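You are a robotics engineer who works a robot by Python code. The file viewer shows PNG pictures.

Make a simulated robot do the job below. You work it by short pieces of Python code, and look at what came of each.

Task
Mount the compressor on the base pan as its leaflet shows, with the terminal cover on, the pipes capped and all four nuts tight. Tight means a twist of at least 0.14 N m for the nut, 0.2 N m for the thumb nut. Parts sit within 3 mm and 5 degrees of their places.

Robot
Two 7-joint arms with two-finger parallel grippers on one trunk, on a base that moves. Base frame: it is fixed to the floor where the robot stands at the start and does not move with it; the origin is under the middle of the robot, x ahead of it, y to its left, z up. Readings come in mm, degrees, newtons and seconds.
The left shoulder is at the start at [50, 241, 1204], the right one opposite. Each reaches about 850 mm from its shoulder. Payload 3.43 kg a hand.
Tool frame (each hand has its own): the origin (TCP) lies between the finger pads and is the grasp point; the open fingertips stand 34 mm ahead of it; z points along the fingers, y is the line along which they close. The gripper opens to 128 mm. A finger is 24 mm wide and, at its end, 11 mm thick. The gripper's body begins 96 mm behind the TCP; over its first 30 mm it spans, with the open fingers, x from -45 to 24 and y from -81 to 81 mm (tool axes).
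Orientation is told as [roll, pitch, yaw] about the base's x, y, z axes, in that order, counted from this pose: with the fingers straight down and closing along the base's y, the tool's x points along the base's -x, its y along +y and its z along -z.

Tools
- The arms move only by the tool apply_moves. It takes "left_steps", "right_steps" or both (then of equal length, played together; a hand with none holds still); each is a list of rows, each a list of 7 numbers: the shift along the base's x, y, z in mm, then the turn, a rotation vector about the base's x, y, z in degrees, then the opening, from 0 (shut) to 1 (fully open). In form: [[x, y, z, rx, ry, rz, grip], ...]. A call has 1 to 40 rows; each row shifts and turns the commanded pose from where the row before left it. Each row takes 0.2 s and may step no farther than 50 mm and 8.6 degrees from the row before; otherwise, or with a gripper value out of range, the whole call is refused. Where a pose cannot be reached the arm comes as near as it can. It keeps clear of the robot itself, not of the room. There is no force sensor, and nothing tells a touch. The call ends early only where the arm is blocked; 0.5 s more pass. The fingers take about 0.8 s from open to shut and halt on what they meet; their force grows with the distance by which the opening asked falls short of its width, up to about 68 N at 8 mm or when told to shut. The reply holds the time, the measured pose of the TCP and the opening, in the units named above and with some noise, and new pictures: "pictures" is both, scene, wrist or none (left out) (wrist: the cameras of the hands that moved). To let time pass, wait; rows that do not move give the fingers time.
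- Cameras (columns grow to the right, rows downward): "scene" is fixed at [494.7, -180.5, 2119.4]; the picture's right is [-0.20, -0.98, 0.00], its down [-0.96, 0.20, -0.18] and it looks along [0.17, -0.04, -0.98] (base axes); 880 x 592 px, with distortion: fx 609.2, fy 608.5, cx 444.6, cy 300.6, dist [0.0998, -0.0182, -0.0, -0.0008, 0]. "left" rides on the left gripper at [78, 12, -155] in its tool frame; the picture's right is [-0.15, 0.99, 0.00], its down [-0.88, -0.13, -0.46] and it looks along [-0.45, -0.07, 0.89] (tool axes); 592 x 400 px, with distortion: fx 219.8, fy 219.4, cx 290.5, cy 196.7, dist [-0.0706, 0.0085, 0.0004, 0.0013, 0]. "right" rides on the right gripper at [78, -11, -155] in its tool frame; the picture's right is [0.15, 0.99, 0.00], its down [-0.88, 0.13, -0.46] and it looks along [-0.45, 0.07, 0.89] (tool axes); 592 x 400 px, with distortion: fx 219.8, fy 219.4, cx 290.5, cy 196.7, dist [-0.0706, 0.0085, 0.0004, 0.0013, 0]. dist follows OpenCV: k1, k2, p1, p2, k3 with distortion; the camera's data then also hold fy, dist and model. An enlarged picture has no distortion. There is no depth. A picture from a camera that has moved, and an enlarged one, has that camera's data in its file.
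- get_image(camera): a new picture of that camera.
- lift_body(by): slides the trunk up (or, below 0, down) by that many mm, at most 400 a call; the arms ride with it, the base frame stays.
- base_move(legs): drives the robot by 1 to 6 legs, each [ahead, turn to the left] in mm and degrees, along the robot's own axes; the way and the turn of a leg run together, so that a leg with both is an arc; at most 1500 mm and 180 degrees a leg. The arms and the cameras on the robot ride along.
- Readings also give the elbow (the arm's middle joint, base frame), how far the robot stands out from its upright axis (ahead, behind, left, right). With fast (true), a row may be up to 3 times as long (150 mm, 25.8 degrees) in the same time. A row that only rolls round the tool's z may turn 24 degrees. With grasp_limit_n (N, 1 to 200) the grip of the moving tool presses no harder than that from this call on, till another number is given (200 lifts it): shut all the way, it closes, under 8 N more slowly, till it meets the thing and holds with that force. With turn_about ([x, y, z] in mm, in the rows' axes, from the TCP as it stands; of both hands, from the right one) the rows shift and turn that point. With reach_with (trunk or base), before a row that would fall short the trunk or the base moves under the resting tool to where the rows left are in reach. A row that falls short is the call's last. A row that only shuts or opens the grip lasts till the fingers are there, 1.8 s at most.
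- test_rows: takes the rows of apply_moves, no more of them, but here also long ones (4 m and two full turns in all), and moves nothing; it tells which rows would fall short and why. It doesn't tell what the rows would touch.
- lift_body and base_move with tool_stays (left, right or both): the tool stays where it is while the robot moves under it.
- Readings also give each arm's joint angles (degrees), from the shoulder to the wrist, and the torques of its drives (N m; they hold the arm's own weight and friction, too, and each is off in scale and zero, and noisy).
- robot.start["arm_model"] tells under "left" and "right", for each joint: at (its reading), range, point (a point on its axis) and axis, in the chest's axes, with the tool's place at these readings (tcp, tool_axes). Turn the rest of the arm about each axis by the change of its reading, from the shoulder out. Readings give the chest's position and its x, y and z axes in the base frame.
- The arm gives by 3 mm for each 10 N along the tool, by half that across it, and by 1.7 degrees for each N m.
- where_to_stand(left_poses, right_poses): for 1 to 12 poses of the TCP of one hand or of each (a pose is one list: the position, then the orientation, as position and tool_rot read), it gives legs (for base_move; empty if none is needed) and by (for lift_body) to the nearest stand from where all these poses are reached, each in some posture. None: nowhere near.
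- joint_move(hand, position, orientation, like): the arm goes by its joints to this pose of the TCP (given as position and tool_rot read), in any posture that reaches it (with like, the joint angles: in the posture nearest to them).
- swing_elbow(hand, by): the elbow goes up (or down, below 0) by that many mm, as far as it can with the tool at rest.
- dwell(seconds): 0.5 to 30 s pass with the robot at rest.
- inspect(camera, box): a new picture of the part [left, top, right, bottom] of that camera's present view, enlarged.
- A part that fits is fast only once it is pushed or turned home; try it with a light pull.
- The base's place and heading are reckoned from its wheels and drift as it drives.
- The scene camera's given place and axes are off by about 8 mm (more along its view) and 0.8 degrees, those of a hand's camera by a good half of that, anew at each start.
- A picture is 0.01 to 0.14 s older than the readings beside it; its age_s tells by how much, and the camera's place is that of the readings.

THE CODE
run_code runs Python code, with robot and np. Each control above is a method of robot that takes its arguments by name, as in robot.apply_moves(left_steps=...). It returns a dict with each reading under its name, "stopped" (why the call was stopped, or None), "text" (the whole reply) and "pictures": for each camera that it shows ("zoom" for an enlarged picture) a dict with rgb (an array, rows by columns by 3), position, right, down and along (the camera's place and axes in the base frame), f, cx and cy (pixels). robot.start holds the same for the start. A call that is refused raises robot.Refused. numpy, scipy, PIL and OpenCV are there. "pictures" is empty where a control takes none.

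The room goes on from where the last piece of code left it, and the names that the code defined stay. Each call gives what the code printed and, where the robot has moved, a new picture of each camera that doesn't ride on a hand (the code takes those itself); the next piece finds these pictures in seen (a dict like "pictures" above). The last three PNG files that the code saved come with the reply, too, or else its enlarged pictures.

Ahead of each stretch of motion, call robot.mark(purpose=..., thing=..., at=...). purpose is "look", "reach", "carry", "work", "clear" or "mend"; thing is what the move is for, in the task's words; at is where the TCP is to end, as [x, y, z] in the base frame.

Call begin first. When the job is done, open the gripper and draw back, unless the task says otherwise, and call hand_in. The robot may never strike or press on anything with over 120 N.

Request:
begin()

```text
The code runs in /workdir/runs/start0.
time: 0.0
left_position: [345.9, 138.8, 1116.5]
left_tool_rot: [0.0, 0.0, 0.0]
left_finger_gap: 128.0
left_joint angles: [109.6, 40.3, -82.0, 118.5, 113.4, -100.5, 81.4]
left_joint torques: [7.49, -0.56, 6.79, -1.67, 0.0, -0.11, 0.03]
left_elbow: [282.8, 427.0, 1289.4]
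right_position: [247.6, -438.5, 1086.8]
right_tool_rot: [0.0, -0.1, 0.1]
right_finger_gap: 127.8
right_joint angles: [60.6, 111.6, -41.7, 127.9, -68.8, 99.4, -157.5]
right_joint torques: [2.08, 7.28, 6.28, -2.72, 0.0, -0.02, -0.02]
right_elbow: [-33.4, -536.1, 1265.5]
trunk travel left (down, up): [-375.0, 26.0]
robot x, y, heading: [-1.9, -3.5, -0.3]
stands out: [391.0, 280.0, 489.0, 601.0]
chest position: [-0.6, 0.4, 1203.3]
chest axes: [[1.0, 0.0, 0.0], [0.0, 1.0, 0.0], [0.0, 0.0, 1.0]]
at 0 s; pictures: scene
```

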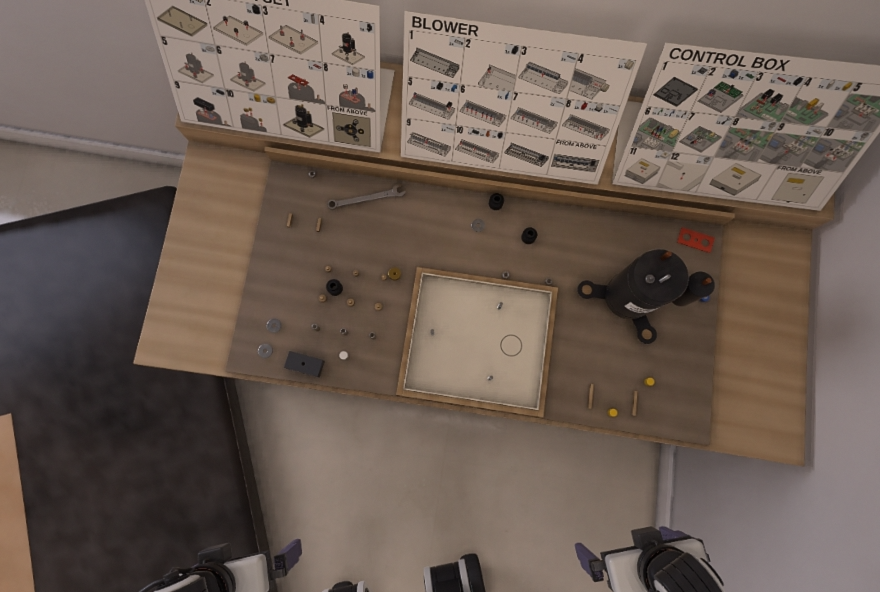

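```python
import os, json
print(os.getcwd(), os.listdir('.'))
print({k:(v if k not in('pictures',) else {kk:{a:b for a,b in vv.items() if a!='rgb'} for kk,vv in v.items()}) for k,v in robot.start.items()})
from PIL import Image
def save(p,name,scale=1):
    im=Image.fromarray(np.asarray(p['rgb'] if isinstance(p,dict) else p).astype(np.uint8))
    if scale!=1: im=im.resize((int(im.width*scale),int(im.height*scale)),Image.LANCZOS)
    im.save(name)
r=robot.inspect(camera='scene',box=[140,0,400,160])
z=r['pictures']['zoom']; print(z['rgb'].shape,{a:b for a,b in z.items() if a!='rgb'})
save(z,'a.png')
```

```text
/workdir/runs/start0 ['now.json', '.link', '.new', '.mark', '.shown', 'printed.txt', 'pics']
{'stopped': None, 'text': 'time: 0.0\nleft_position: [345.9, 138.8, 1116.5]\nleft_tool_rot: [0.0, 0.0, 0.0]\nleft_finger_gap: 128.0\nleft_joint angles: [109.6, 40.3, -82.0, 118.5, 113.4, -100.5, 81.4]\nleft_joint torques: [7.49, -0.56, 6.79, -1.67, 0.0, -0.11, 0.03]\nleft_elbow: [282.8, 427.0, 1289.4]\nright_position: [247.6, -438.5, 1086.8]\nright_tool_rot: [0.0, -0.1, 0.1]\nright_finger_gap: 127.8\nright_joint angles: [60.6, 111.6, -41.7, 127.9, -68.8, 99.4, -157.5]\nright_joint torques: [2.08, 7.28, 6.28, -2.72, 0.0, -0.02, -0.02]\nright_elbow: [-33.4, -536.1, 1265.5]\ntrunk travel left (down, up): [-375.0, 26.0]\nrobot x, y, heading: [-1.9, -3.5, -0.3]\nstands out: [391.0, 280.0, 489.0, 601.0]\nchest position: [-0.6, 0.4, 1203.3]\nchest axes: [[1.0, 0.0, 0.0], [0.0, 1.0, 0.0], [0.0, 0.0, 1.0]]', 'time': 0.0, 'left_position': [345.9, 138.8, 1116.5], 'left_tool_rot': [0.0, 0.0, 0.0], 'left_finger_gap': 128.0, 'left_joint angles': [109.6, 40.3, -82.0, 118.5, 113.4, -100.5, 81.4], 'left_joint torques': [7.49, -0.56, 6.79, -1.67, 0.0, -0.11, 0.03], 'left_elbow': [282.8, 427.0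, 1289.4], 'right_position': [247.6, -438.5, 1086.8], 'right_tool_rot': [0.0, -0.1, 0.1], 'right_finger_gap': 127.8, 'right_joint angles': [60.6, 111.6, -41.7, 127.9, -68.8, 99.4, -157.5], 'right_joint torques': [2.08, 7.28, 6.28, -2.72, 0.0, -0.02, -0.02], 'right_elbow': [-33.4, -536.1, 1265.5], 'trunk travel left (down, up)': [-375.0, 26.0], 'robot x, y, heading': [-1.9, -3.5, -0.3], 'stands out': [391.0, 280.0, 489.0, 601.0], 'chest position': [-0.6, 0.4, 1203.3], 'chest axes': [[1.0, 0.0, 0.0], [0.0, 1.0, 0.0], [0.0, 0.0, 1.0]], 'pictures': {'scene': {'position': array([ 494.7, -180.5, 2119.4]), 'right': array([-0.2028, -0.9792,  0.    ]), 'down': array([-0.9639,  0.1996, -0.1762]), 'along': array([ 0.1725, -0.0357, -0.9844]), 'f': 609.2, 'cx': 444.6, 'cy': 300.6, 'fy': 608.5, 'dist': array([ 0.0998, -0.0182, -0.    , -0.0008,  0.    ]), 'model': 'radial', 'age_s': 0.04}, 'right': {'position': array([ 170.4, -450.7, 1243. ]), 'right': array([-1.467e-01,  9.892e-01, -4.000e-04]), 'down': array([0.8803, 0.1307, 0.456 ]), 'along': array([ 0.4511,  0.0665, -0.89  ]), 'f': 219.8, 'cx': 290.5, 'cy': 196.7, 'fy': 219.4, 'dist': array([-0.0706,  0.0085,  0.0004,  0.0013,  0.    ]), 'model': 'radial', 'age_s': 0.019}, 'left': {'position': array([ 268.8,  149.9, 1272.2]), 'right': array([1.472e-01, 9.891e-01, 3.000e-04]), 'down': array([ 0.8808, -0.1312,  0.455 ]), 'along': array([ 0.4501, -0.0667, -0.8904]), 'f': 219.8, 'cx': 290.5, 'cy': 196.7, 'fy': 219.4, 'dist': array([-0.0706,  0.0085,  0.0004,  0.0013,  0.    ]), 'model': 'radial', 'age_s': 0.023}}, 'arm_model': {'left': {'at': [109.62, 40.34, -82.02, 118.51, 113.37, -100.48, 81.41], 'range': [[-66.0, 170.0], [-23.0, 147.0], [-147.0, 147.0], [2.0, 144.0], [-164.0, 164.0], [-115.0, 115.0], [-172.0, 172.0]], 'point': [[50.0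, 176.8, 0.0], [50.0, 241.2, 0.0], [116.8, 301.4, 23.8], [283.7, 426.7, 86.3], [315.7, 337.6, 111.5], [345.7, 139.2, 148.6], [345.7, 139.2, 93.6]], 'axis': [[0.0, -1.0, 0.0], [-0.3358, 0.0, 0.9419], [-0.7179, -0.6474, -0.2559], [0.4172, -0.1058, -0.9026], [-0.147, 0.9723, -0.1819], [-0.9888, -0.1495, 0.0], [0.0, 0.0, 1.0]], 'slides': [False, False, False, False, False, False, False], 'tcp': [345.7, 139.2, -87.4], 'tool_axes': [[-1.0, -0.0001, 0.0], [-0.0001, 1.0, 0.0], [0.0, 0.0, -1.0]]}, 'right': {'at': [60.63, 111.61, -41.66, 127.92, -68.83, 99.42, -157.46], 'range': [[-66.0, 170.0], [-23.0, 147.0], [-147.0, 147.0], [2.0, 144.0], [-164.0, 164.0], [-115.0, 115.0], [-172.0, 172.0]], 'point': [[50.0, -176.7, 0.0], [50.0, -241.1, 0.0], [20.1, -327.6, 16.8], [-31.4, -534.3, 63.0], [62.1, -515.6, 85.8], [248.0, -438.4, 119.2], [248.0, -438.5, 64.2]], 'axis': [[0.0, -1.0, 0.0], [-0.4904, 0.0, -0.8715], [-0.321, -0.9297, 0.1806], [-0.2794, 0.2752, 0.9199], [0.9111, 0.3783, 0.1636], [-0.3834, 0.9236, -0.0002], [0.0, -0.0002, -1.0]], 'slides': [False, False, False, False, False, False, False], 'tcp': [248.0, -438.5, -116.8], 'tool_axes': [[-1.0, 0.0, 0.0], [0.0, 1.0, -0.0002], [0.0, -0.0002, -1.0]]}}}
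(587, 880, 3) {'position': array([ 494.7, -180.5, 2119.4]), 'right': array([-0.2028, -0.9792,  0.    ]), 'down': array([-0.9639,  0.1996, -0.1762]), 'along': array([ 0.1725, -0.0357, -0.9844]), 'f': 2121.2, 'cx': 1031.3, 'cy': 1033.2, 'age_s': 0.04}
at 0 s; pictures: a.png
```

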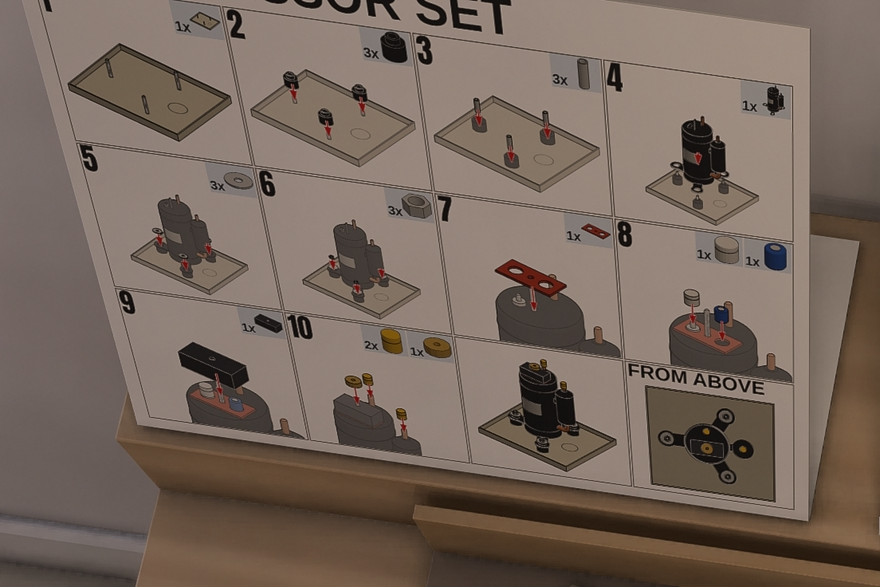

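```python
def zoom(cam,box,name=None):
    r=robot.inspect(camera=cam,box=box)
    z=r['pictures']['zoom']
    if name: save(z,name)
    return z
zoom('scene',[145,0,275,90],'a.png')
zoom('scene',[260,0,390,90],'b.png')
zoom('scene',[160,60,290,150],'c.png')
```

```text
at 0 s; pictures: a.png, b.png, c.png
```

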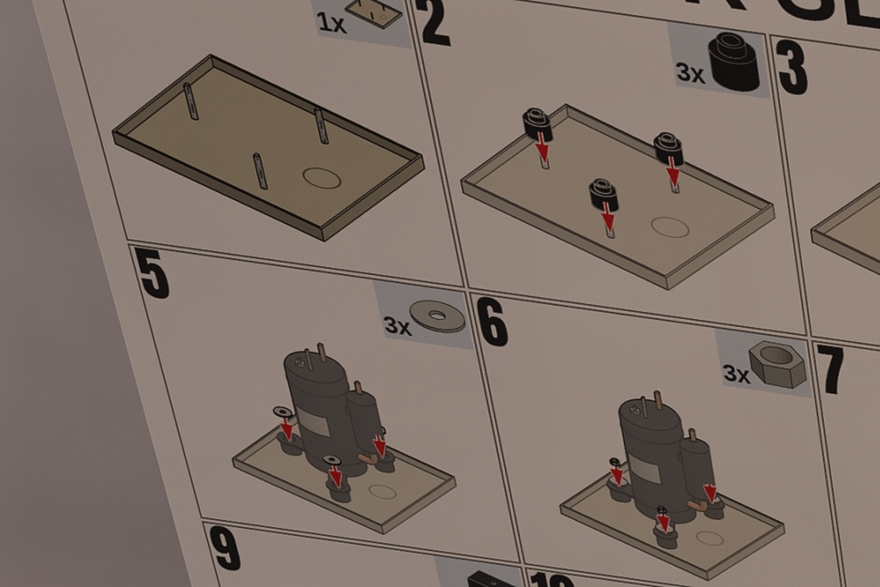

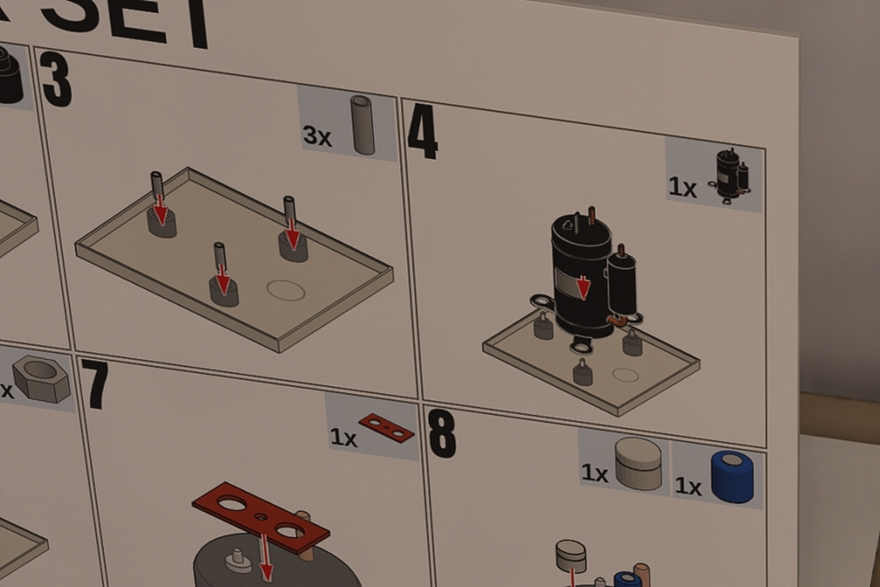

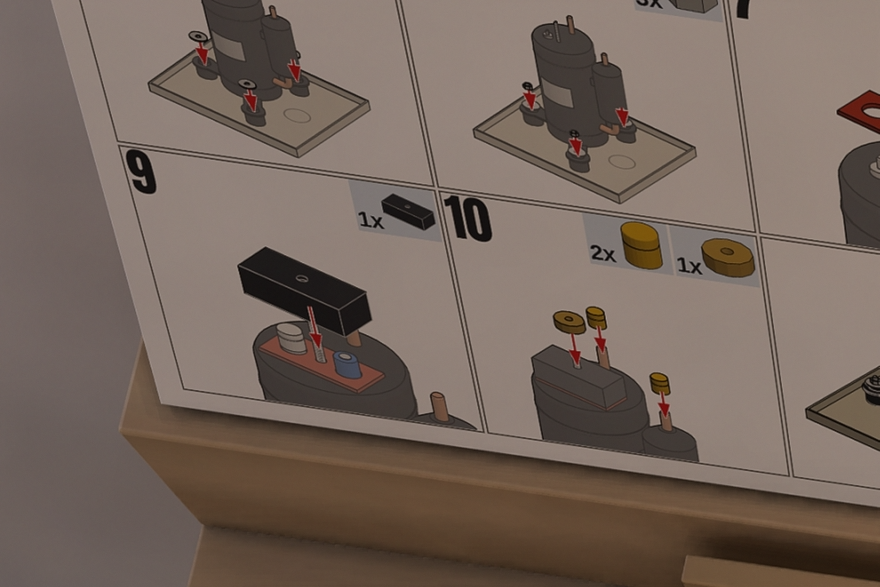

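```python
zoom('scene',[270,60,390,150],'a.png')
zoom('scene',[320,100,390,150],'b.png')
zoom('scene',[270,55,380,115],'c.png')
```

```text
at 0 s; pictures: a.png, b.png, c.png
```

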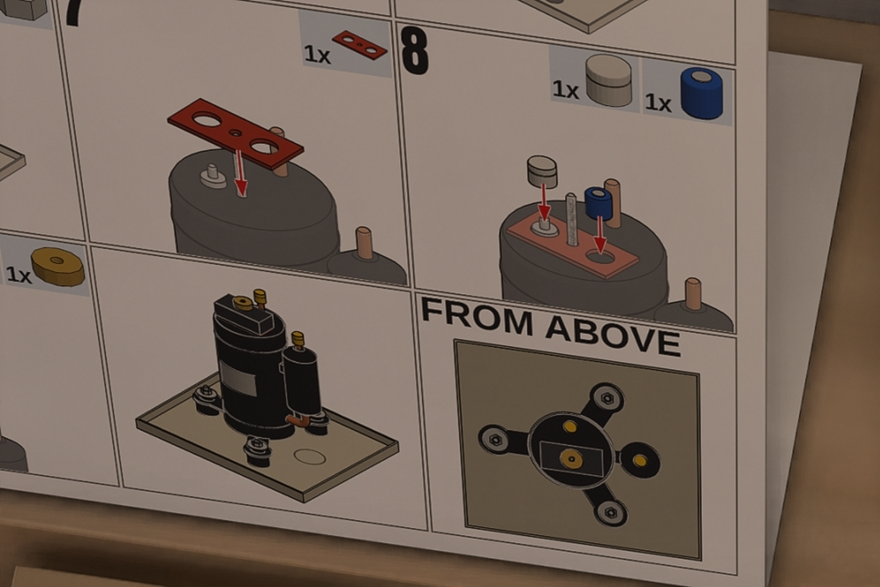

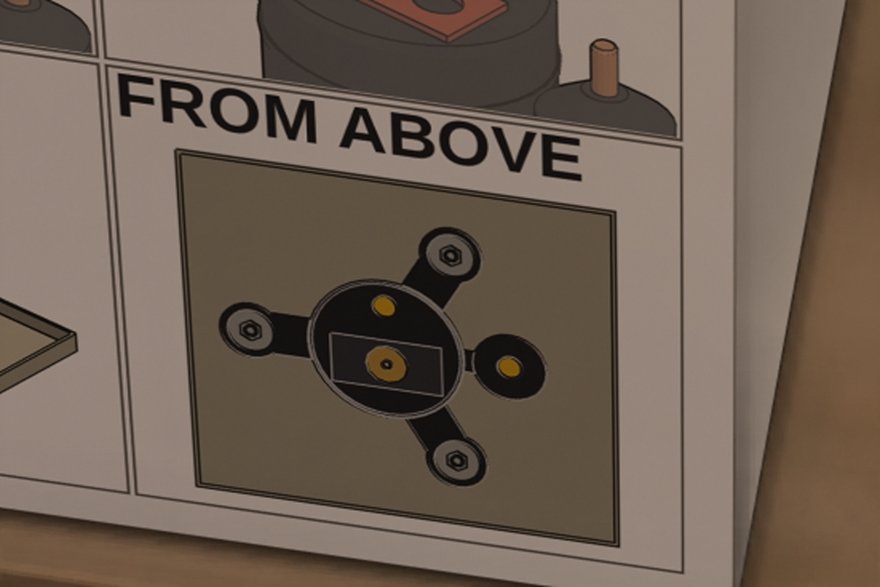

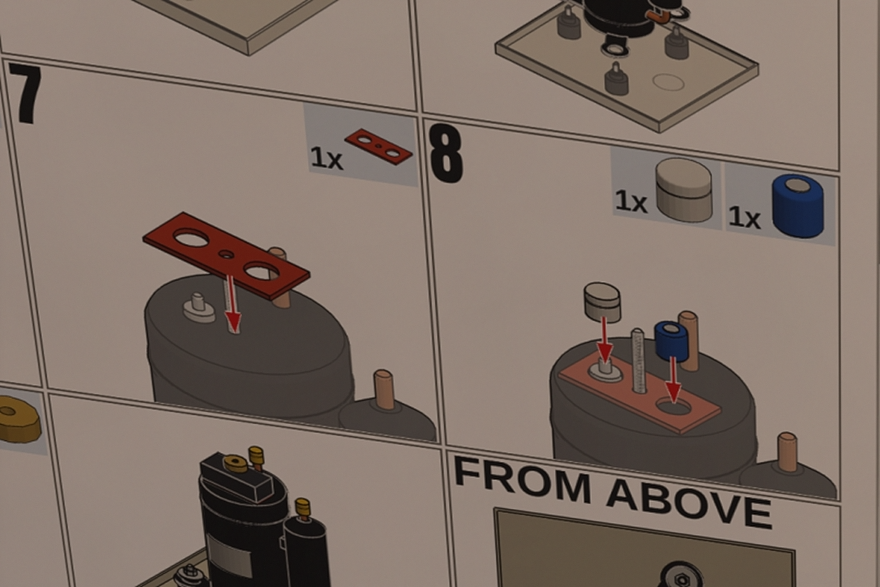

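```python
zoom('scene',[240,240,420,390],'a.png')
zoom('scene',[260,150,560,290],'b.png')
zoom('scene',[560,210,740,350],'c.png')
```

```text
at 0 s; pictures: a.png, b.png, c.png
```

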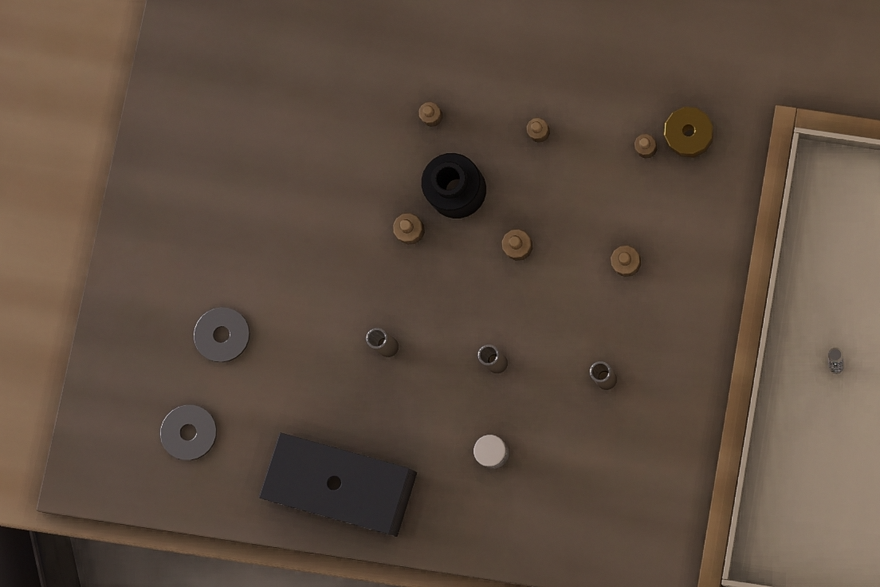

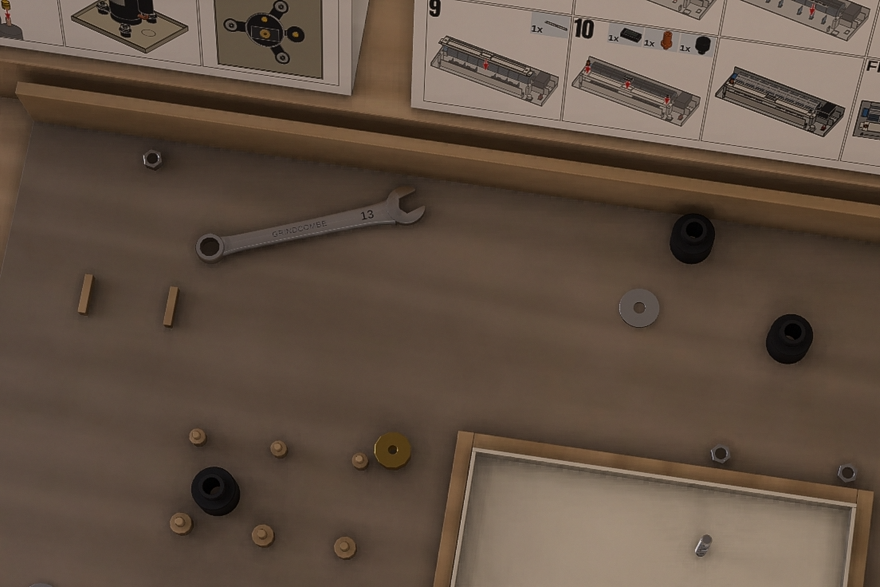

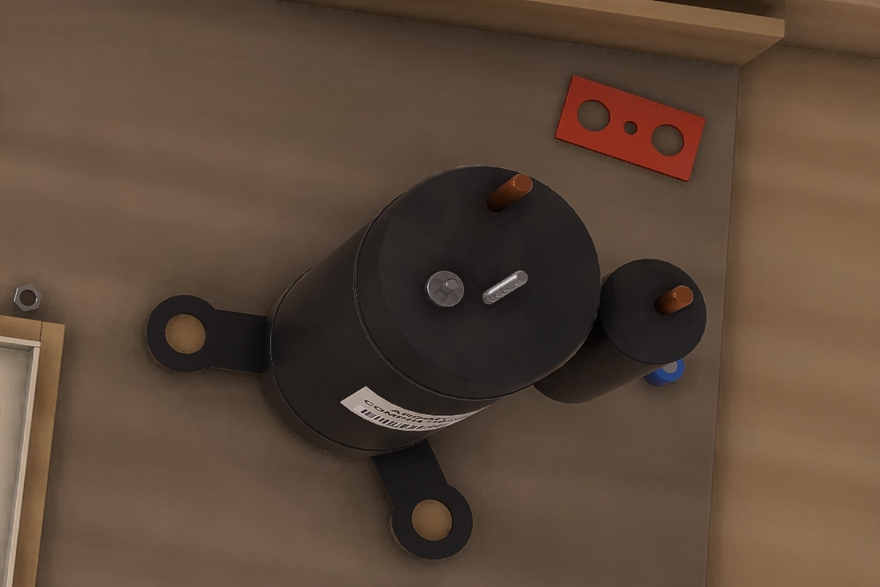

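```python
zoom('scene',[385,255,575,425],'a.png')
zoom('scene',[560,350,700,440],'b.png')
l=robot.get_image(camera='left')['pictures']['left']; r=robot.get_image(camera='right')['pictures']['right']
save(np.vstack([l['rgb'],r['rgb']]),'c.png',1.5)
```

```text
at 0 s; pictures: a.png, b.png, c.png
```

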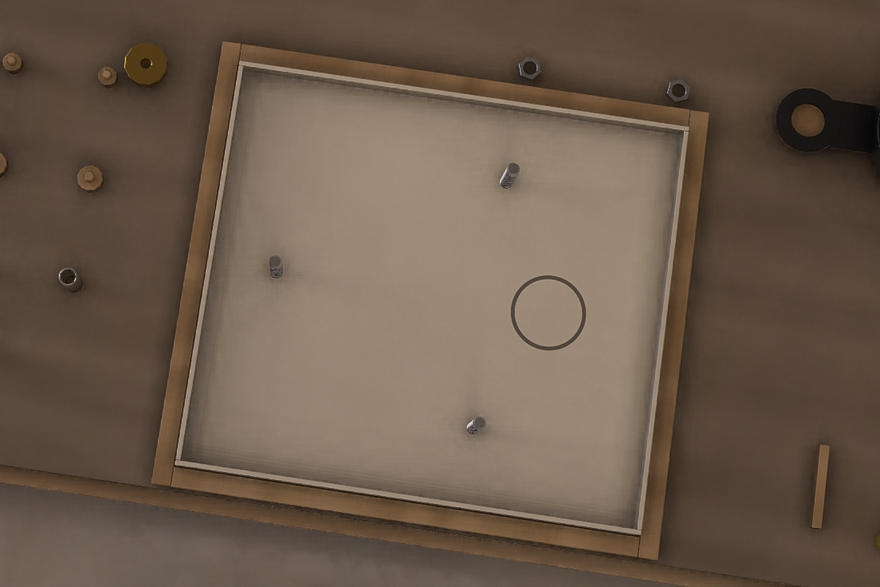

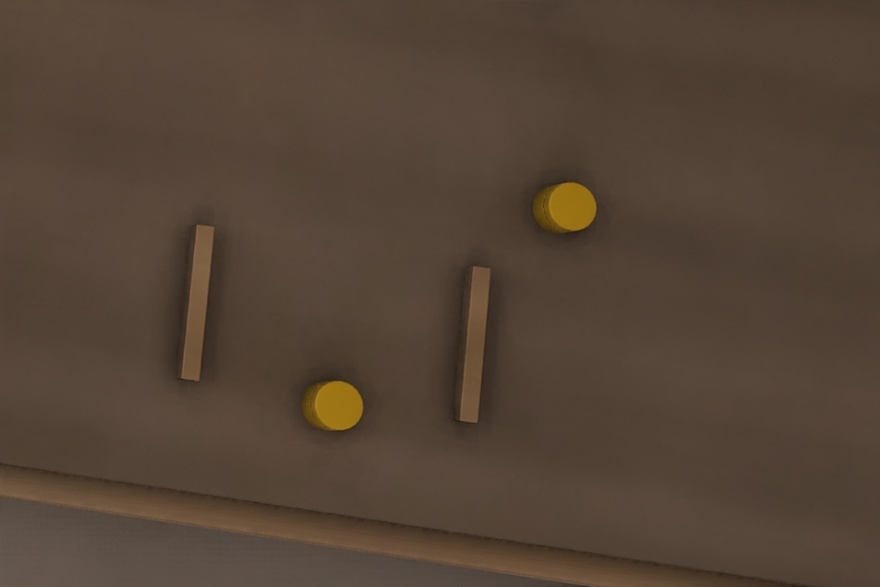

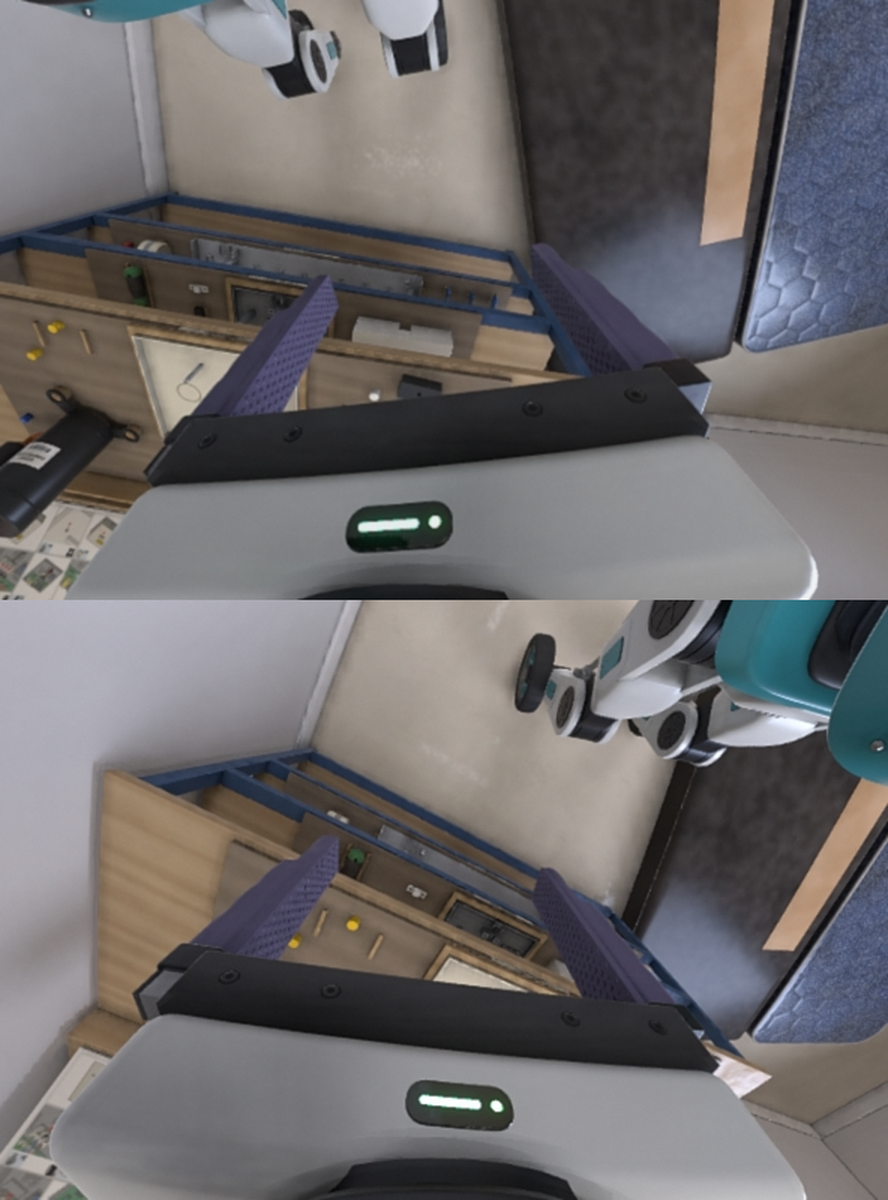

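```python
import cv2
from scipy.spatial.transform import Rotation as Rot
from scipy.optimize import least_squares
np.set_printoptions(precision=2,suppress=True,linewidth=160)
def camR(p):
    R=np.array([p['right'],p['down'],p['along']],float).T
    U,_,Vt=np.linalg.svd(R); return U@Vt
def Kd(p):
    K=np.array([[p['f'],0,p['cx']],[0,p.get('fy',p['f']),p['cy']],[0,0,1.]])
    d=np.array(p.get('dist',np.zeros(5)),float) if p.get('dist',None) is not None else np.zeros(5)
    return K,d
def ray(p,uv):
    K,d=Kd(p)
    q=cv2.undistortPointsIter(np.array([[uv]],float),K,d,None,None,(cv2.TERM_CRITERIA_COUNT|cv2.TERM_CRITERIA_EPS,100,1e-10))[0,0]
    v=camR(p)@np.array([q[0],q[1],1.]); return np.array(p['position'],float),v/np.linalg.norm(v)
def onz(p,uv,z):
    o,v=ray(p,uv); return o+v*(z-o[2])/v[2]
def proj(p,X):
    K,d=Kd(p); X=np.atleast_2d(np.array(X,float))
    c=(X-np.array(p['position']))@camR(p)
    uv,_=cv2.projectPoints(c,np.zeros(3),np.zeros(3),K,d); return uv[:,0].squeeze()
def tri(obs):
    A=np.zeros((3,3));b=np.zeros(3);rs=[]
    for p,uv in obs:
        o,v=ray(p,uv);M=np.eye(3)-np.outer(v,v);A+=M;b+=M@o;rs.append((o,M))
    X=np.linalg.solve(A,b); return X,[round(float(np.linalg.norm(M@(X-o))),2) for o,M in rs]
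L0=zoom('left',[0,170,150,290],'a.png')
R0=zoom('right',[160,170,310,270],'b.png')
L1=zoom('left',[200,220,350,290],'c.png')
```

```text
at 0 s; pictures: a.png, b.png, c.png
```

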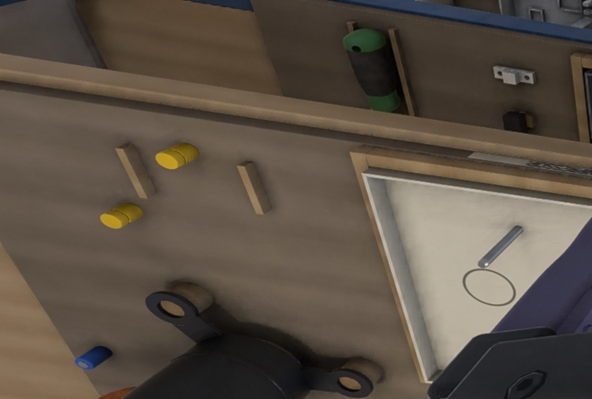

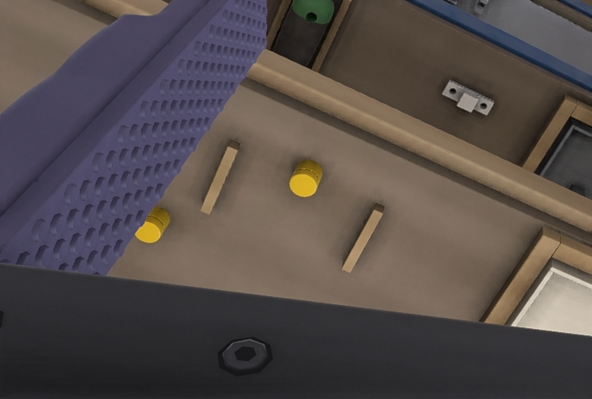

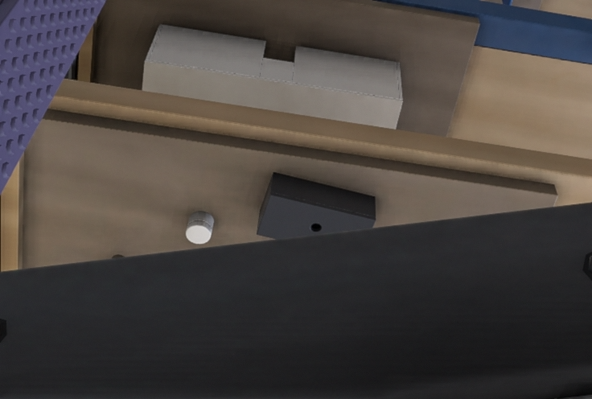

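```python
S1=zoom('scene',[560,350,700,440]); S2=zoom('scene',[385,255,575,425]); S3=zoom('scene',[240,240,420,390]); S4=zoom('scene',[560,210,740,350]); S5=zoom('scene',[260,150,560,290])
print('cap near',tri([(S1,(337,405)),(L0,(169,159)),(R0,(304,184))]))
print('cap far',tri([(S1,(571,207)),(L0,(113,220))]))
print('white',tri([(S3,(490,451)),(L1,(198,234))]))
print('cover hole',tri([(S3,(334,483)),(L1,(316,227))]))
print('stud top',tri([(S2,(479,423)),(L0,(484,264))]))
print('stud base',tri([(S2,(472,429)),(L0,(519,229))]))
print('circle',tri([(S2,(548,313)),(L0,(489,287))]))
print('foot1',tri([(S4,(432,520)),(L0,(171,307))]))
print('foot2',tri([(S4,(185,334)),(L0,(349,382))]))
print('blue',tri([(S4,(670,367)),(L0,(85,363))]))
print('pan corner',tri([(S2,(642,534)),(L0,(365,171))]))
```

```text
cap near (array([ 431.82, -519.7 ,  857.67]), [11.93, 12.98, 9.61])
cap far (array([ 477.11, -594.  ,  868.28]), [10.39, 10.39])
white (array([641.55,  -4.29, 874.6 ]), [3.39, 3.39])
cover hole (array([639.76,  73.83, 883.44]), [5.8, 5.8])
stud top (array([ 541.71, -280.86,  903.71]), [4.75, 4.75])
stud base (array([ 540.48, -279.34,  864.86]), [4.74, 4.74])
circle (array([ 598.61, -339.05,  861.17]), [4.65, 4.65])
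foot1 (array([ 569.08, -612.26,  870.16]), [8.74, 8.74])
foot2 (array([ 681.27, -516.87,  869.82]), [6.14, 6.14])
blue (array([ 621.13, -747.93,  867.16]), [10.86, 10.86])
pan corner (array([ 463.85, -361.93,  871.81]), [7.79, 7.79])
at 0 s; pictures: 021_zoom.png, 022_zoom.png, 023_zoom.png
```

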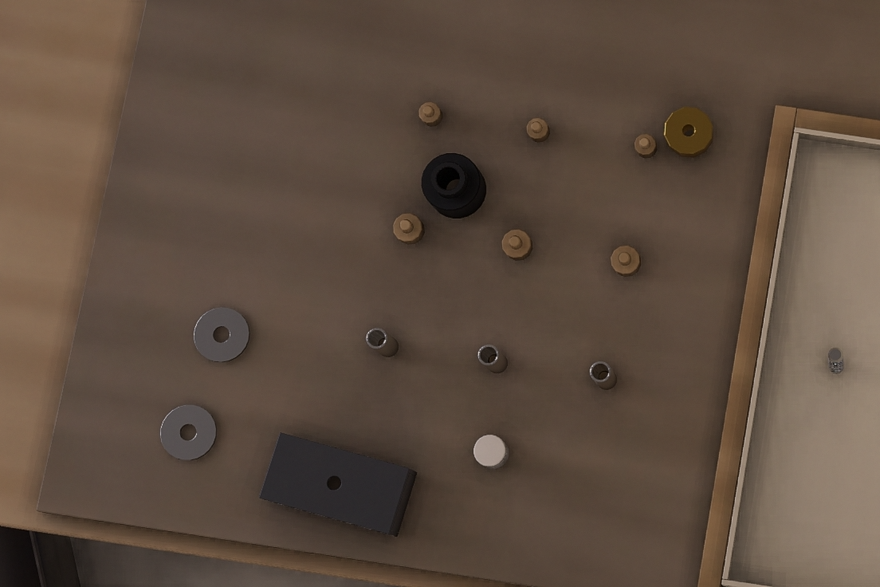

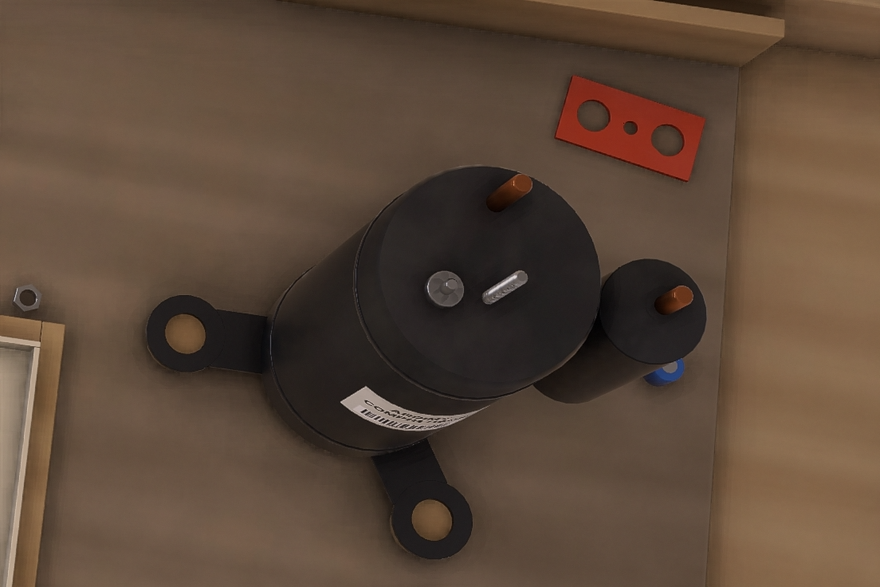

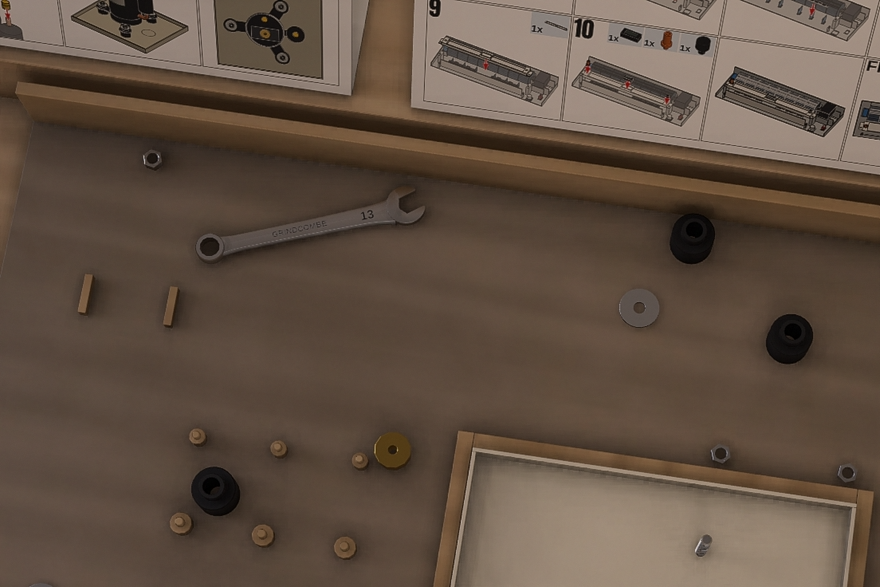

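```python
Z0=855
items={
'gromA':(S3,(450,179),30),'gromB':(S5,(695,229),30),'gromC':(S5,(793,330),30),
'slv1':(S3,(376,338),32),'slv2':(S3,(488,355),32),'slv3':(S3,(600,372),32),
'wash1':(S3,(221,334),2),'wash2':(S3,(188,432),2),'wash3':(S5,(639,308),2),
'nut1':(S5,(152,158),7),'nut2':(S2,(529,68),7),'nut3':(S2,(678,90),7),
'ring':(S5,(210,247),5),'jaw':(S5,(410,206),5),'thumb':(S3,(688,130),8),'cover':(S3,(334,483),25),'white':(S3,(490,451),15),
'blue':(S4,(670,367),18),'gasket':(S4,(630,128),2),'cap1':(S1,(337,405),20),'cap2':(S1,(571,207),20),
'studL':(S2,(276,274),5),'studF':(S2,(507,183),5),'studN':(S2,(472,429),5),'circle':(S2,(548,313),5),
'studLt':(S2,(275,262),48),'studFt':(S2,(513,169),48),'studNt':(S2,(479,423),48),
'footN':(S4,(432,520),18),'footL':(S4,(185,334),18),
'pan_nl':(S2,(176,465),18),'pan_nr':(S2,(642,534),18),'pan_fr':(S2,(689,128),18),'pan_fl':(S2,(239,62),18),
'peg1':(S3,(429,112),15),'peg2':(S3,(537,127),15),'peg3':(S3,(644,143),15),'peg4':(S3,(406,226),15),'peg5':(S3,(515,242),15),'peg6':(S3,(624,258),15),
}
P0={k:onz(p,uv,Z0+h) for k,(p,uv,h) in items.items()}
for k,v in P0.items(): print(k,v)
sc=robot.start['pictures']['scene']
for n,uv in dict(b_nl=(135,362),b_nr=(806,464),b_fr=(812,228),b_fl=(188,140),back_l=(266,150),back_r=(733,213)).items(): print(n,onz(sc,uv,850))
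def d(p,a,b,z): return np.linalg.norm(onz(p,a,z)-onz(p,b,z))
print('washer',d(S3,(194,334),(249,334),857),d(S3,(213,334),(230,334),857))
print('grom',d(S3,(422,183),(484,183),877),d(S3,(434,179),(466,179),885),d(S3,(439,179),(461,179),885))
print('sleeve',d(S3,(365,338),(387,338),887))
print('thumb',d(S3,(664,130),(712,130),863),'white',d(S3,(473,451),(507,451),870))
print('foot',d(S4,(391,520),(473,520),873),d(S4,(412,520),(452,520),873))
print('studs',np.linalg.norm(P0['studL']-P0['studF']),np.linalg.norm(P0['studN']-P0['studF']),np.linalg.norm(P0['studL']-P0['studN']),np.linalg.norm(P0['footL']-P0['footN']))
```

```text
gromA [787.96  -7.26 885.  ]
gromB [ 903.59 -378.9   885.  ]
gromC [ 816.04 -430.77  885.  ]
slv1 [712.    44.69 887.  ]
slv2 [691.39 -10.88 887.  ]
slv3 [670.82 -66.32 887.  ]
wash1 [736.19 130.83 857.  ]
wash2 [687.94 156.06 857.  ]
wash3 [ 862.28 -330.3   857.  ]
nut1 [1045.91   -2.51  862.  ]
nut2 [ 743.49 -363.49  862.  ]
nut3 [ 711.66 -449.45  862.  ]
ring [970.38 -32.41 860.  ]
jaw [ 971.62 -181.7   860.  ]
thumb [ 793.74 -134.5   863.  ]
cover [642.88  79.87 880.  ]
white [644.01  -0.75 870.  ]
blue [ 610.87 -750.28  873.  ]
gasket [ 735.88 -771.75  857.  ]
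cap1 [ 423.01 -508.24  875.  ]
cap2 [ 467.58 -595.84  875.  ]
studL [ 651.   -186.88  860.  ]
studF [ 676.97 -335.02  860.  ]
studN [ 536.69 -282.37  860.  ]
circle [ 594.89 -341.85  860.  ]
studLt [ 652.66 -187.49  903.  ]
studFt [ 678.16 -335.01  903.  ]
studNt [ 537.78 -283.56  903.  ]
footN [ 561.09 -615.23  873.  ]
footL [ 675.68 -519.39  873.  ]
pan_nl [ 550.97 -107.01  873.  ]
pan_nr [ 456.87 -365.2   873.  ]
pan_fr [ 685.64 -448.16  873.  ]
pan_fl [ 780.58 -190.61  873.  ]
peg1 [830.01  -0.4  870.  ]
peg2 [810.12 -55.74 870.  ]
peg3 [ 789.85 -110.33  870.  ]
peg4 [771.1   22.17 870.  ]
peg5 [750.81 -33.15 870.  ]
peg6 [730.57 -88.33 870.  ]
b_nl [720.44 414.11 850.  ]
b_nr [ 256.1  -852.32  850.  ]
b_fr [  712.49 -1011.65   850.  ]
b_fl [1176.91  246.36  850.  ]
back_l [1123.47   87.15  850.  ]
back_r [ 778.25 -865.46  850.  ]
washer 29.356084732888224 9.073698917438115
grom 32.93845194454241 16.896114484024096 11.61607870776652
sleeve 11.459954372102716
thumb 25.89141837681444 white 17.805305194128305
foot 40.13357561519535 19.577353958631353
studs 150.40957346929025 149.84093380799078 148.94633218825635 149.39207444611583
at 0 s; pictures: none, as the robot has not moved
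```

```python
a=zoom('right',[320,0,592,180],'a.png')
b=zoom('left',[60,0,330,120],'b.png')
c=zoom('scene',[120,470,760,592],'c.png')
print(robot.where_to_stand(left_poses=[[1046,-2,900,0,-30,-20],[650,-187,930,0,0,-20],[688,156,890,0,0,-20]],right_poses=[[904,-379,900,0,-30,-20],[736,-772,890,0,-30,-20],[423,-508,890,0,0,-20],[620,-278,1100,0,0,-20]])['text'])
```

```text
legs: None
by: None
at 0 s; pictures: scene, a.png, b.png, c.png
```

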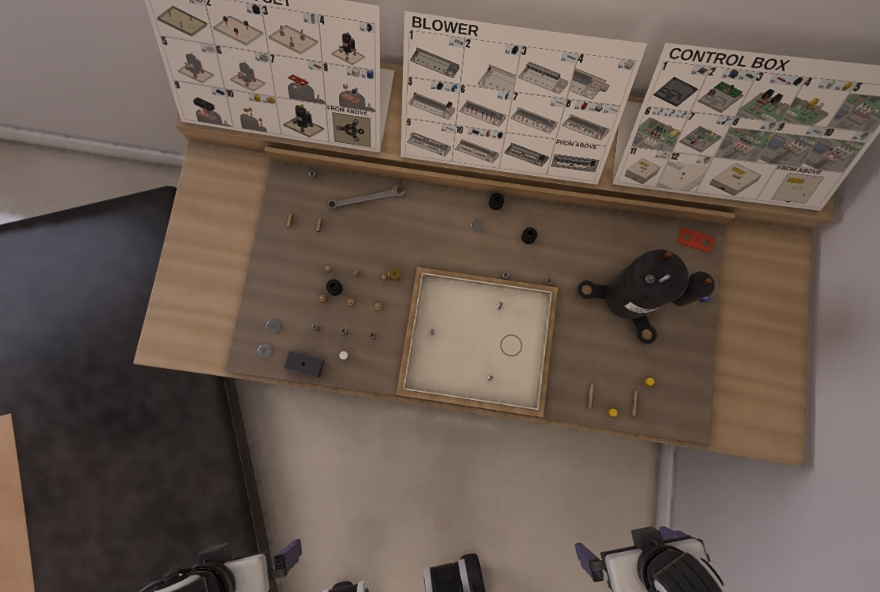

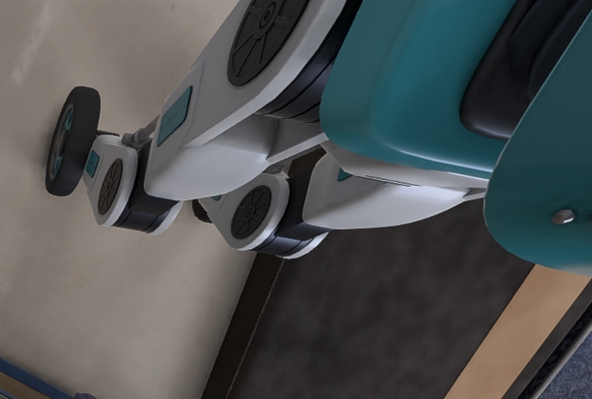

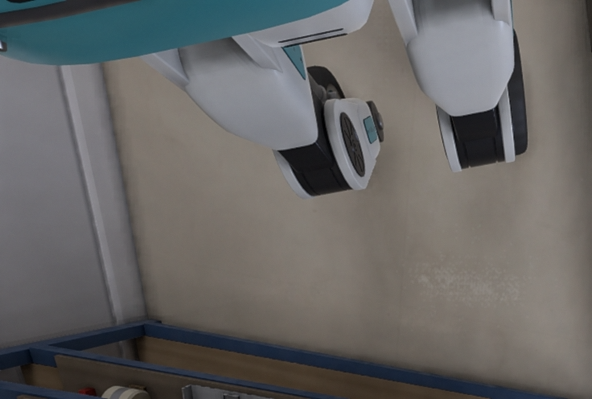

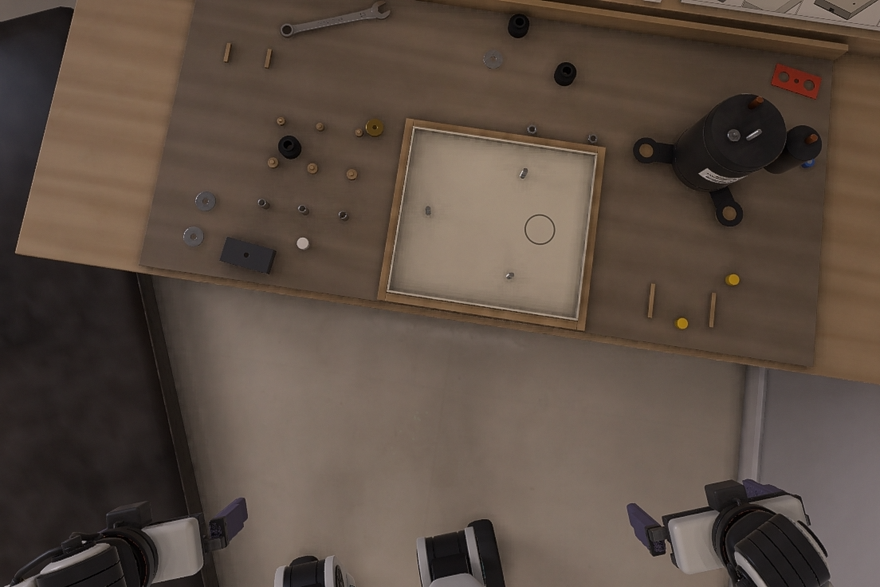

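```python
print('knee',tri([(c,(450,533)),(b,(327,190)),(a,(135,226))]))
H=np.radians(-20.1)
def B(X):
    X=np.array(X,float); return np.array([X[0]*np.cos(H)+X[1]*np.sin(H),-X[0]*np.sin(H)+X[1]*np.cos(H),*X[2:]])
print('wall floor',B(onz(c,(747,370),0)),B(onz(c,(741,480),0)))
for z in (0,100,200,300): print('bed',z,B(onz(c,(152,280),z)),B(onz(c,(220,580),z)))
print('wheel R',onz(c,(485,525),100))
for k,v in P0.items(): print(k,B(v))
AM=robot.start['arm_model']
def fk_chest(h,q):
    m=AM[h]; R=np.eye(3); t=np.zeros(3); pts=[]; axs=[]
    for i in range(7):
        p=np.array(m['point'][i]); a=np.array(m['axis'][i]); a=a/np.linalg.norm(a)
        pts.append(R@p+t); axs.append(R@a)
        Ri=Rot.from_rotvec(a*np.radians(q[i]-m['at'][i])).as_matrix()
        t=R@(p-Ri@p)+t; R=R@Ri
    return R@np.array(m['tcp'])+t, R@np.array(m['tool_axes']).T, np.array(pts),np.array(axs)
for q in ([0,0,0,0,0,0,0],[90,0,0,2,0,0,0],[90,0,0,90,0,0,0]):
    p,R,pts,axs=fk_chest('left',q); print(q,p,'\n',pts,'\n',axs)
```

```text
knee (array([ 136.23, -123.93,  474.7 ]), [16.15, 14.24, 7.64])
wall floor [ 516.6  -729.87    0.  ] [ 264.06 -737.37    0.  ]
bed 0 [518.18 721.79   0.  ] [-129.24  427.01    0.  ]
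bed 100 [518.58 687.75 100.  ] [-98.3  406.88 100.  ]
bed 200 [518.98 653.72 200.  ] [-67.35 386.76 200.  ]
bed 300 [519.37 619.69 300.  ] [-36.41 366.63 300.  ]
wheel R [  41.18 -175.74  100.  ]
gromA [742.46 263.98 885.  ]
gromB [978.77 -45.29 885.  ]
gromC [ 914.37 -124.09  885.  ]
slv1 [653.28 286.66 887.  ]
slv2 [653.02 227.38 887.  ]
slv3 [652.76 168.25 887.  ]
wash1 [646.39 375.86 857.  ]
wash2 [592.4  382.97 857.  ]
wash3 [923.27 -13.85 857.  ]
nut1 [983.07 357.08 862.  ]
nut2 [823.12 -85.84 862.  ]
nut3 [ 822.77 -177.51  862.  ]
ring [922.41 303.04 860.  ]
jaw [974.88 163.27 860.  ]
thumb [791.62 146.46 863.  ]
cover [576.28 295.94 880.  ]
white [605.05 220.61 870.  ]
blue [ 831.51 -494.65  873.  ]
gasket [ 956.28 -471.85  857.  ]
cap1 [ 571.9  -331.92  875.  ]
cap2 [ 643.87 -398.86  875.  ]
studL [675.57  48.23 860.  ]
studF [750.88 -81.97 860.  ]
studN [601.04 -80.73 860.  ]
circle [ 676.14 -116.59  860.  ]
studLt [677.34  48.22 903.  ]
studFt [751.98 -81.55 903.  ]
studNt [602.47 -81.47 903.  ]
footN [ 738.34 -384.94  873.  ]
footL [ 813.02 -255.55  873.  ]
pan_nl [554.19  88.85 873.  ]
pan_nr [ 554.54 -185.95  873.  ]
pan_fr [ 797.9  -185.23  873.  ]
pan_fl [798.54  89.25 873.  ]
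peg1 [779.59 284.86 870.  ]
peg2 [779.93 226.06 870.  ]
peg3 [779.65 167.83 870.  ]
peg4 [716.52 285.82 870.  ]
peg5 [716.47 226.9  870.  ]
peg6 [716.43 168.12 870.  ]
[0, 0, 0, 0, 0, 0, 0] [  50.13  241.3  -845.93] 
 [[  50.    176.8     0.  ]
 [  50.    241.2     0.  ]
 [  49.99  241.18  -93.02]
 [  70.06  241.25 -309.95]
 [  50.12  241.23 -405.87]
 [  50.11  241.26 -609.93]
 [  50.12  241.27 -664.93]] 
 [[ 0. -1.  0.]
 [ 1.  0.  0.]
 [ 0. -0.  1.]
 [-0. -1. -0.]
 [-0. -0.  1.]
 [ 0. -1. -0.]
 [-0. -0.  1.]]
[90, 0, 0, 2, 0, 0, 0] [896.29 241.3   18.84] 
 [[ 50.   176.8    0.  ]
 [ 50.   241.2    0.  ]
 [143.02 241.18  -0.01]
 [359.95 241.25  20.06]
 [456.51 241.23   3.48]
 [660.44 241.26  10.59]
 [715.41 241.27  12.52]] 
 [[ 0.   -1.    0.  ]
 [-0.    0.    1.  ]
 [-1.   -0.    0.  ]
 [ 0.   -1.   -0.  ]
 [-1.   -0.   -0.03]
 [ 0.   -1.    0.  ]
 [-1.   -0.   -0.03]]
[90, 0, 0, 90, 0, 0, 0] [379.88 241.22 556.03] 
 [[ 50.   176.8    0.  ]
 [ 50.   241.2    0.  ]
 [143.02 241.18  -0.01]
 [359.95 241.25  20.06]
 [379.89 241.22 115.97]
 [379.89 241.22 320.03]
 [379.89 241.22 375.03]] 
 [[ 0. -1.  0.]
 [-0.  0.  1.]
 [-1. -0.  0.]
 [ 0. -1. -0.]
 [ 0.  0. -1.]
 [ 0. -1. -0.]
 [ 0.  0. -1.]]
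at 0 s; pictures: none, as the robot has not moved
```

```python
m=(P0['footN']+P0['footL'])/2; dd=P0['footN']-P0['footL']; dd/=np.linalg.norm(dd)
C0=m+np.array([-dd[1],dd[0],0])*149.4/2/np.sqrt(3); print(C0,B(C0))
for z in (873,1000,1030,1050,1070,1090): print(z,proj(S4,[C0[0],C0[1],z]))
def overlay(p,curves,name=None,col=(0,255,0),scale=1):
    im=np.ascontiguousarray(np.asarray(p['rgb']).astype(np.uint8)).copy()
    if scale!=1: im=cv2.resize(im,None,fx=scale,fy=scale,interpolation=cv2.INTER_CUBIC)
    for cv in curves:
        cv=np.atleast_2d(cv); uv=(np.atleast_2d(proj(p,cv))+0.5)*scale-0.5
        if len(uv)==1: cv2.drawMarker(im,tuple(int(round(x)) for x in uv[0]),col,cv2.MARKER_CROSS,9,1)
        else: cv2.polylines(im,[np.round(uv*16).astype(np.int32)],False,col,1,cv2.LINE_AA,4)
    if name: save(im,name)
    return im
def circ(c,r,n=48,axis=None):
    t=np.linspace(0,2*np.pi,n+1); c=np.array(c,float)
    e1,e2=np.array([1.,0,0]),np.array([0,1.,0])
    if axis is not None:
        ax=np.array(axis,float)/np.linalg.norm(axis); e1=np.cross(ax,[0.3,0.9,0.1]); e1/=np.linalg.norm(e1); e2=np.cross(ax,e1)
    return c+r*(np.outer(np.cos(t),e1)+np.outer(np.sin(t),e2))
Z=zoom('scene',[590,235,725,330]); 
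g=(255*(np.asarray(Z['rgb'])/255.)**0.55).astype(np.uint8); save(g,'a.png')
Lc=zoom('left',[0,250,130,380],'b.png')
```

```text
[ 646.05 -600.39  873.  ] [ 813.03 -341.8   873.  ]
873 [358.44 358.95]
1000 [442.52 306.56]
1030 [465.14 292.47]
1050 [480.89 282.65]
1070 [497.23 272.48]
1090 [514.17 261.92]
at 0 s; pictures: a.png, b.png
```

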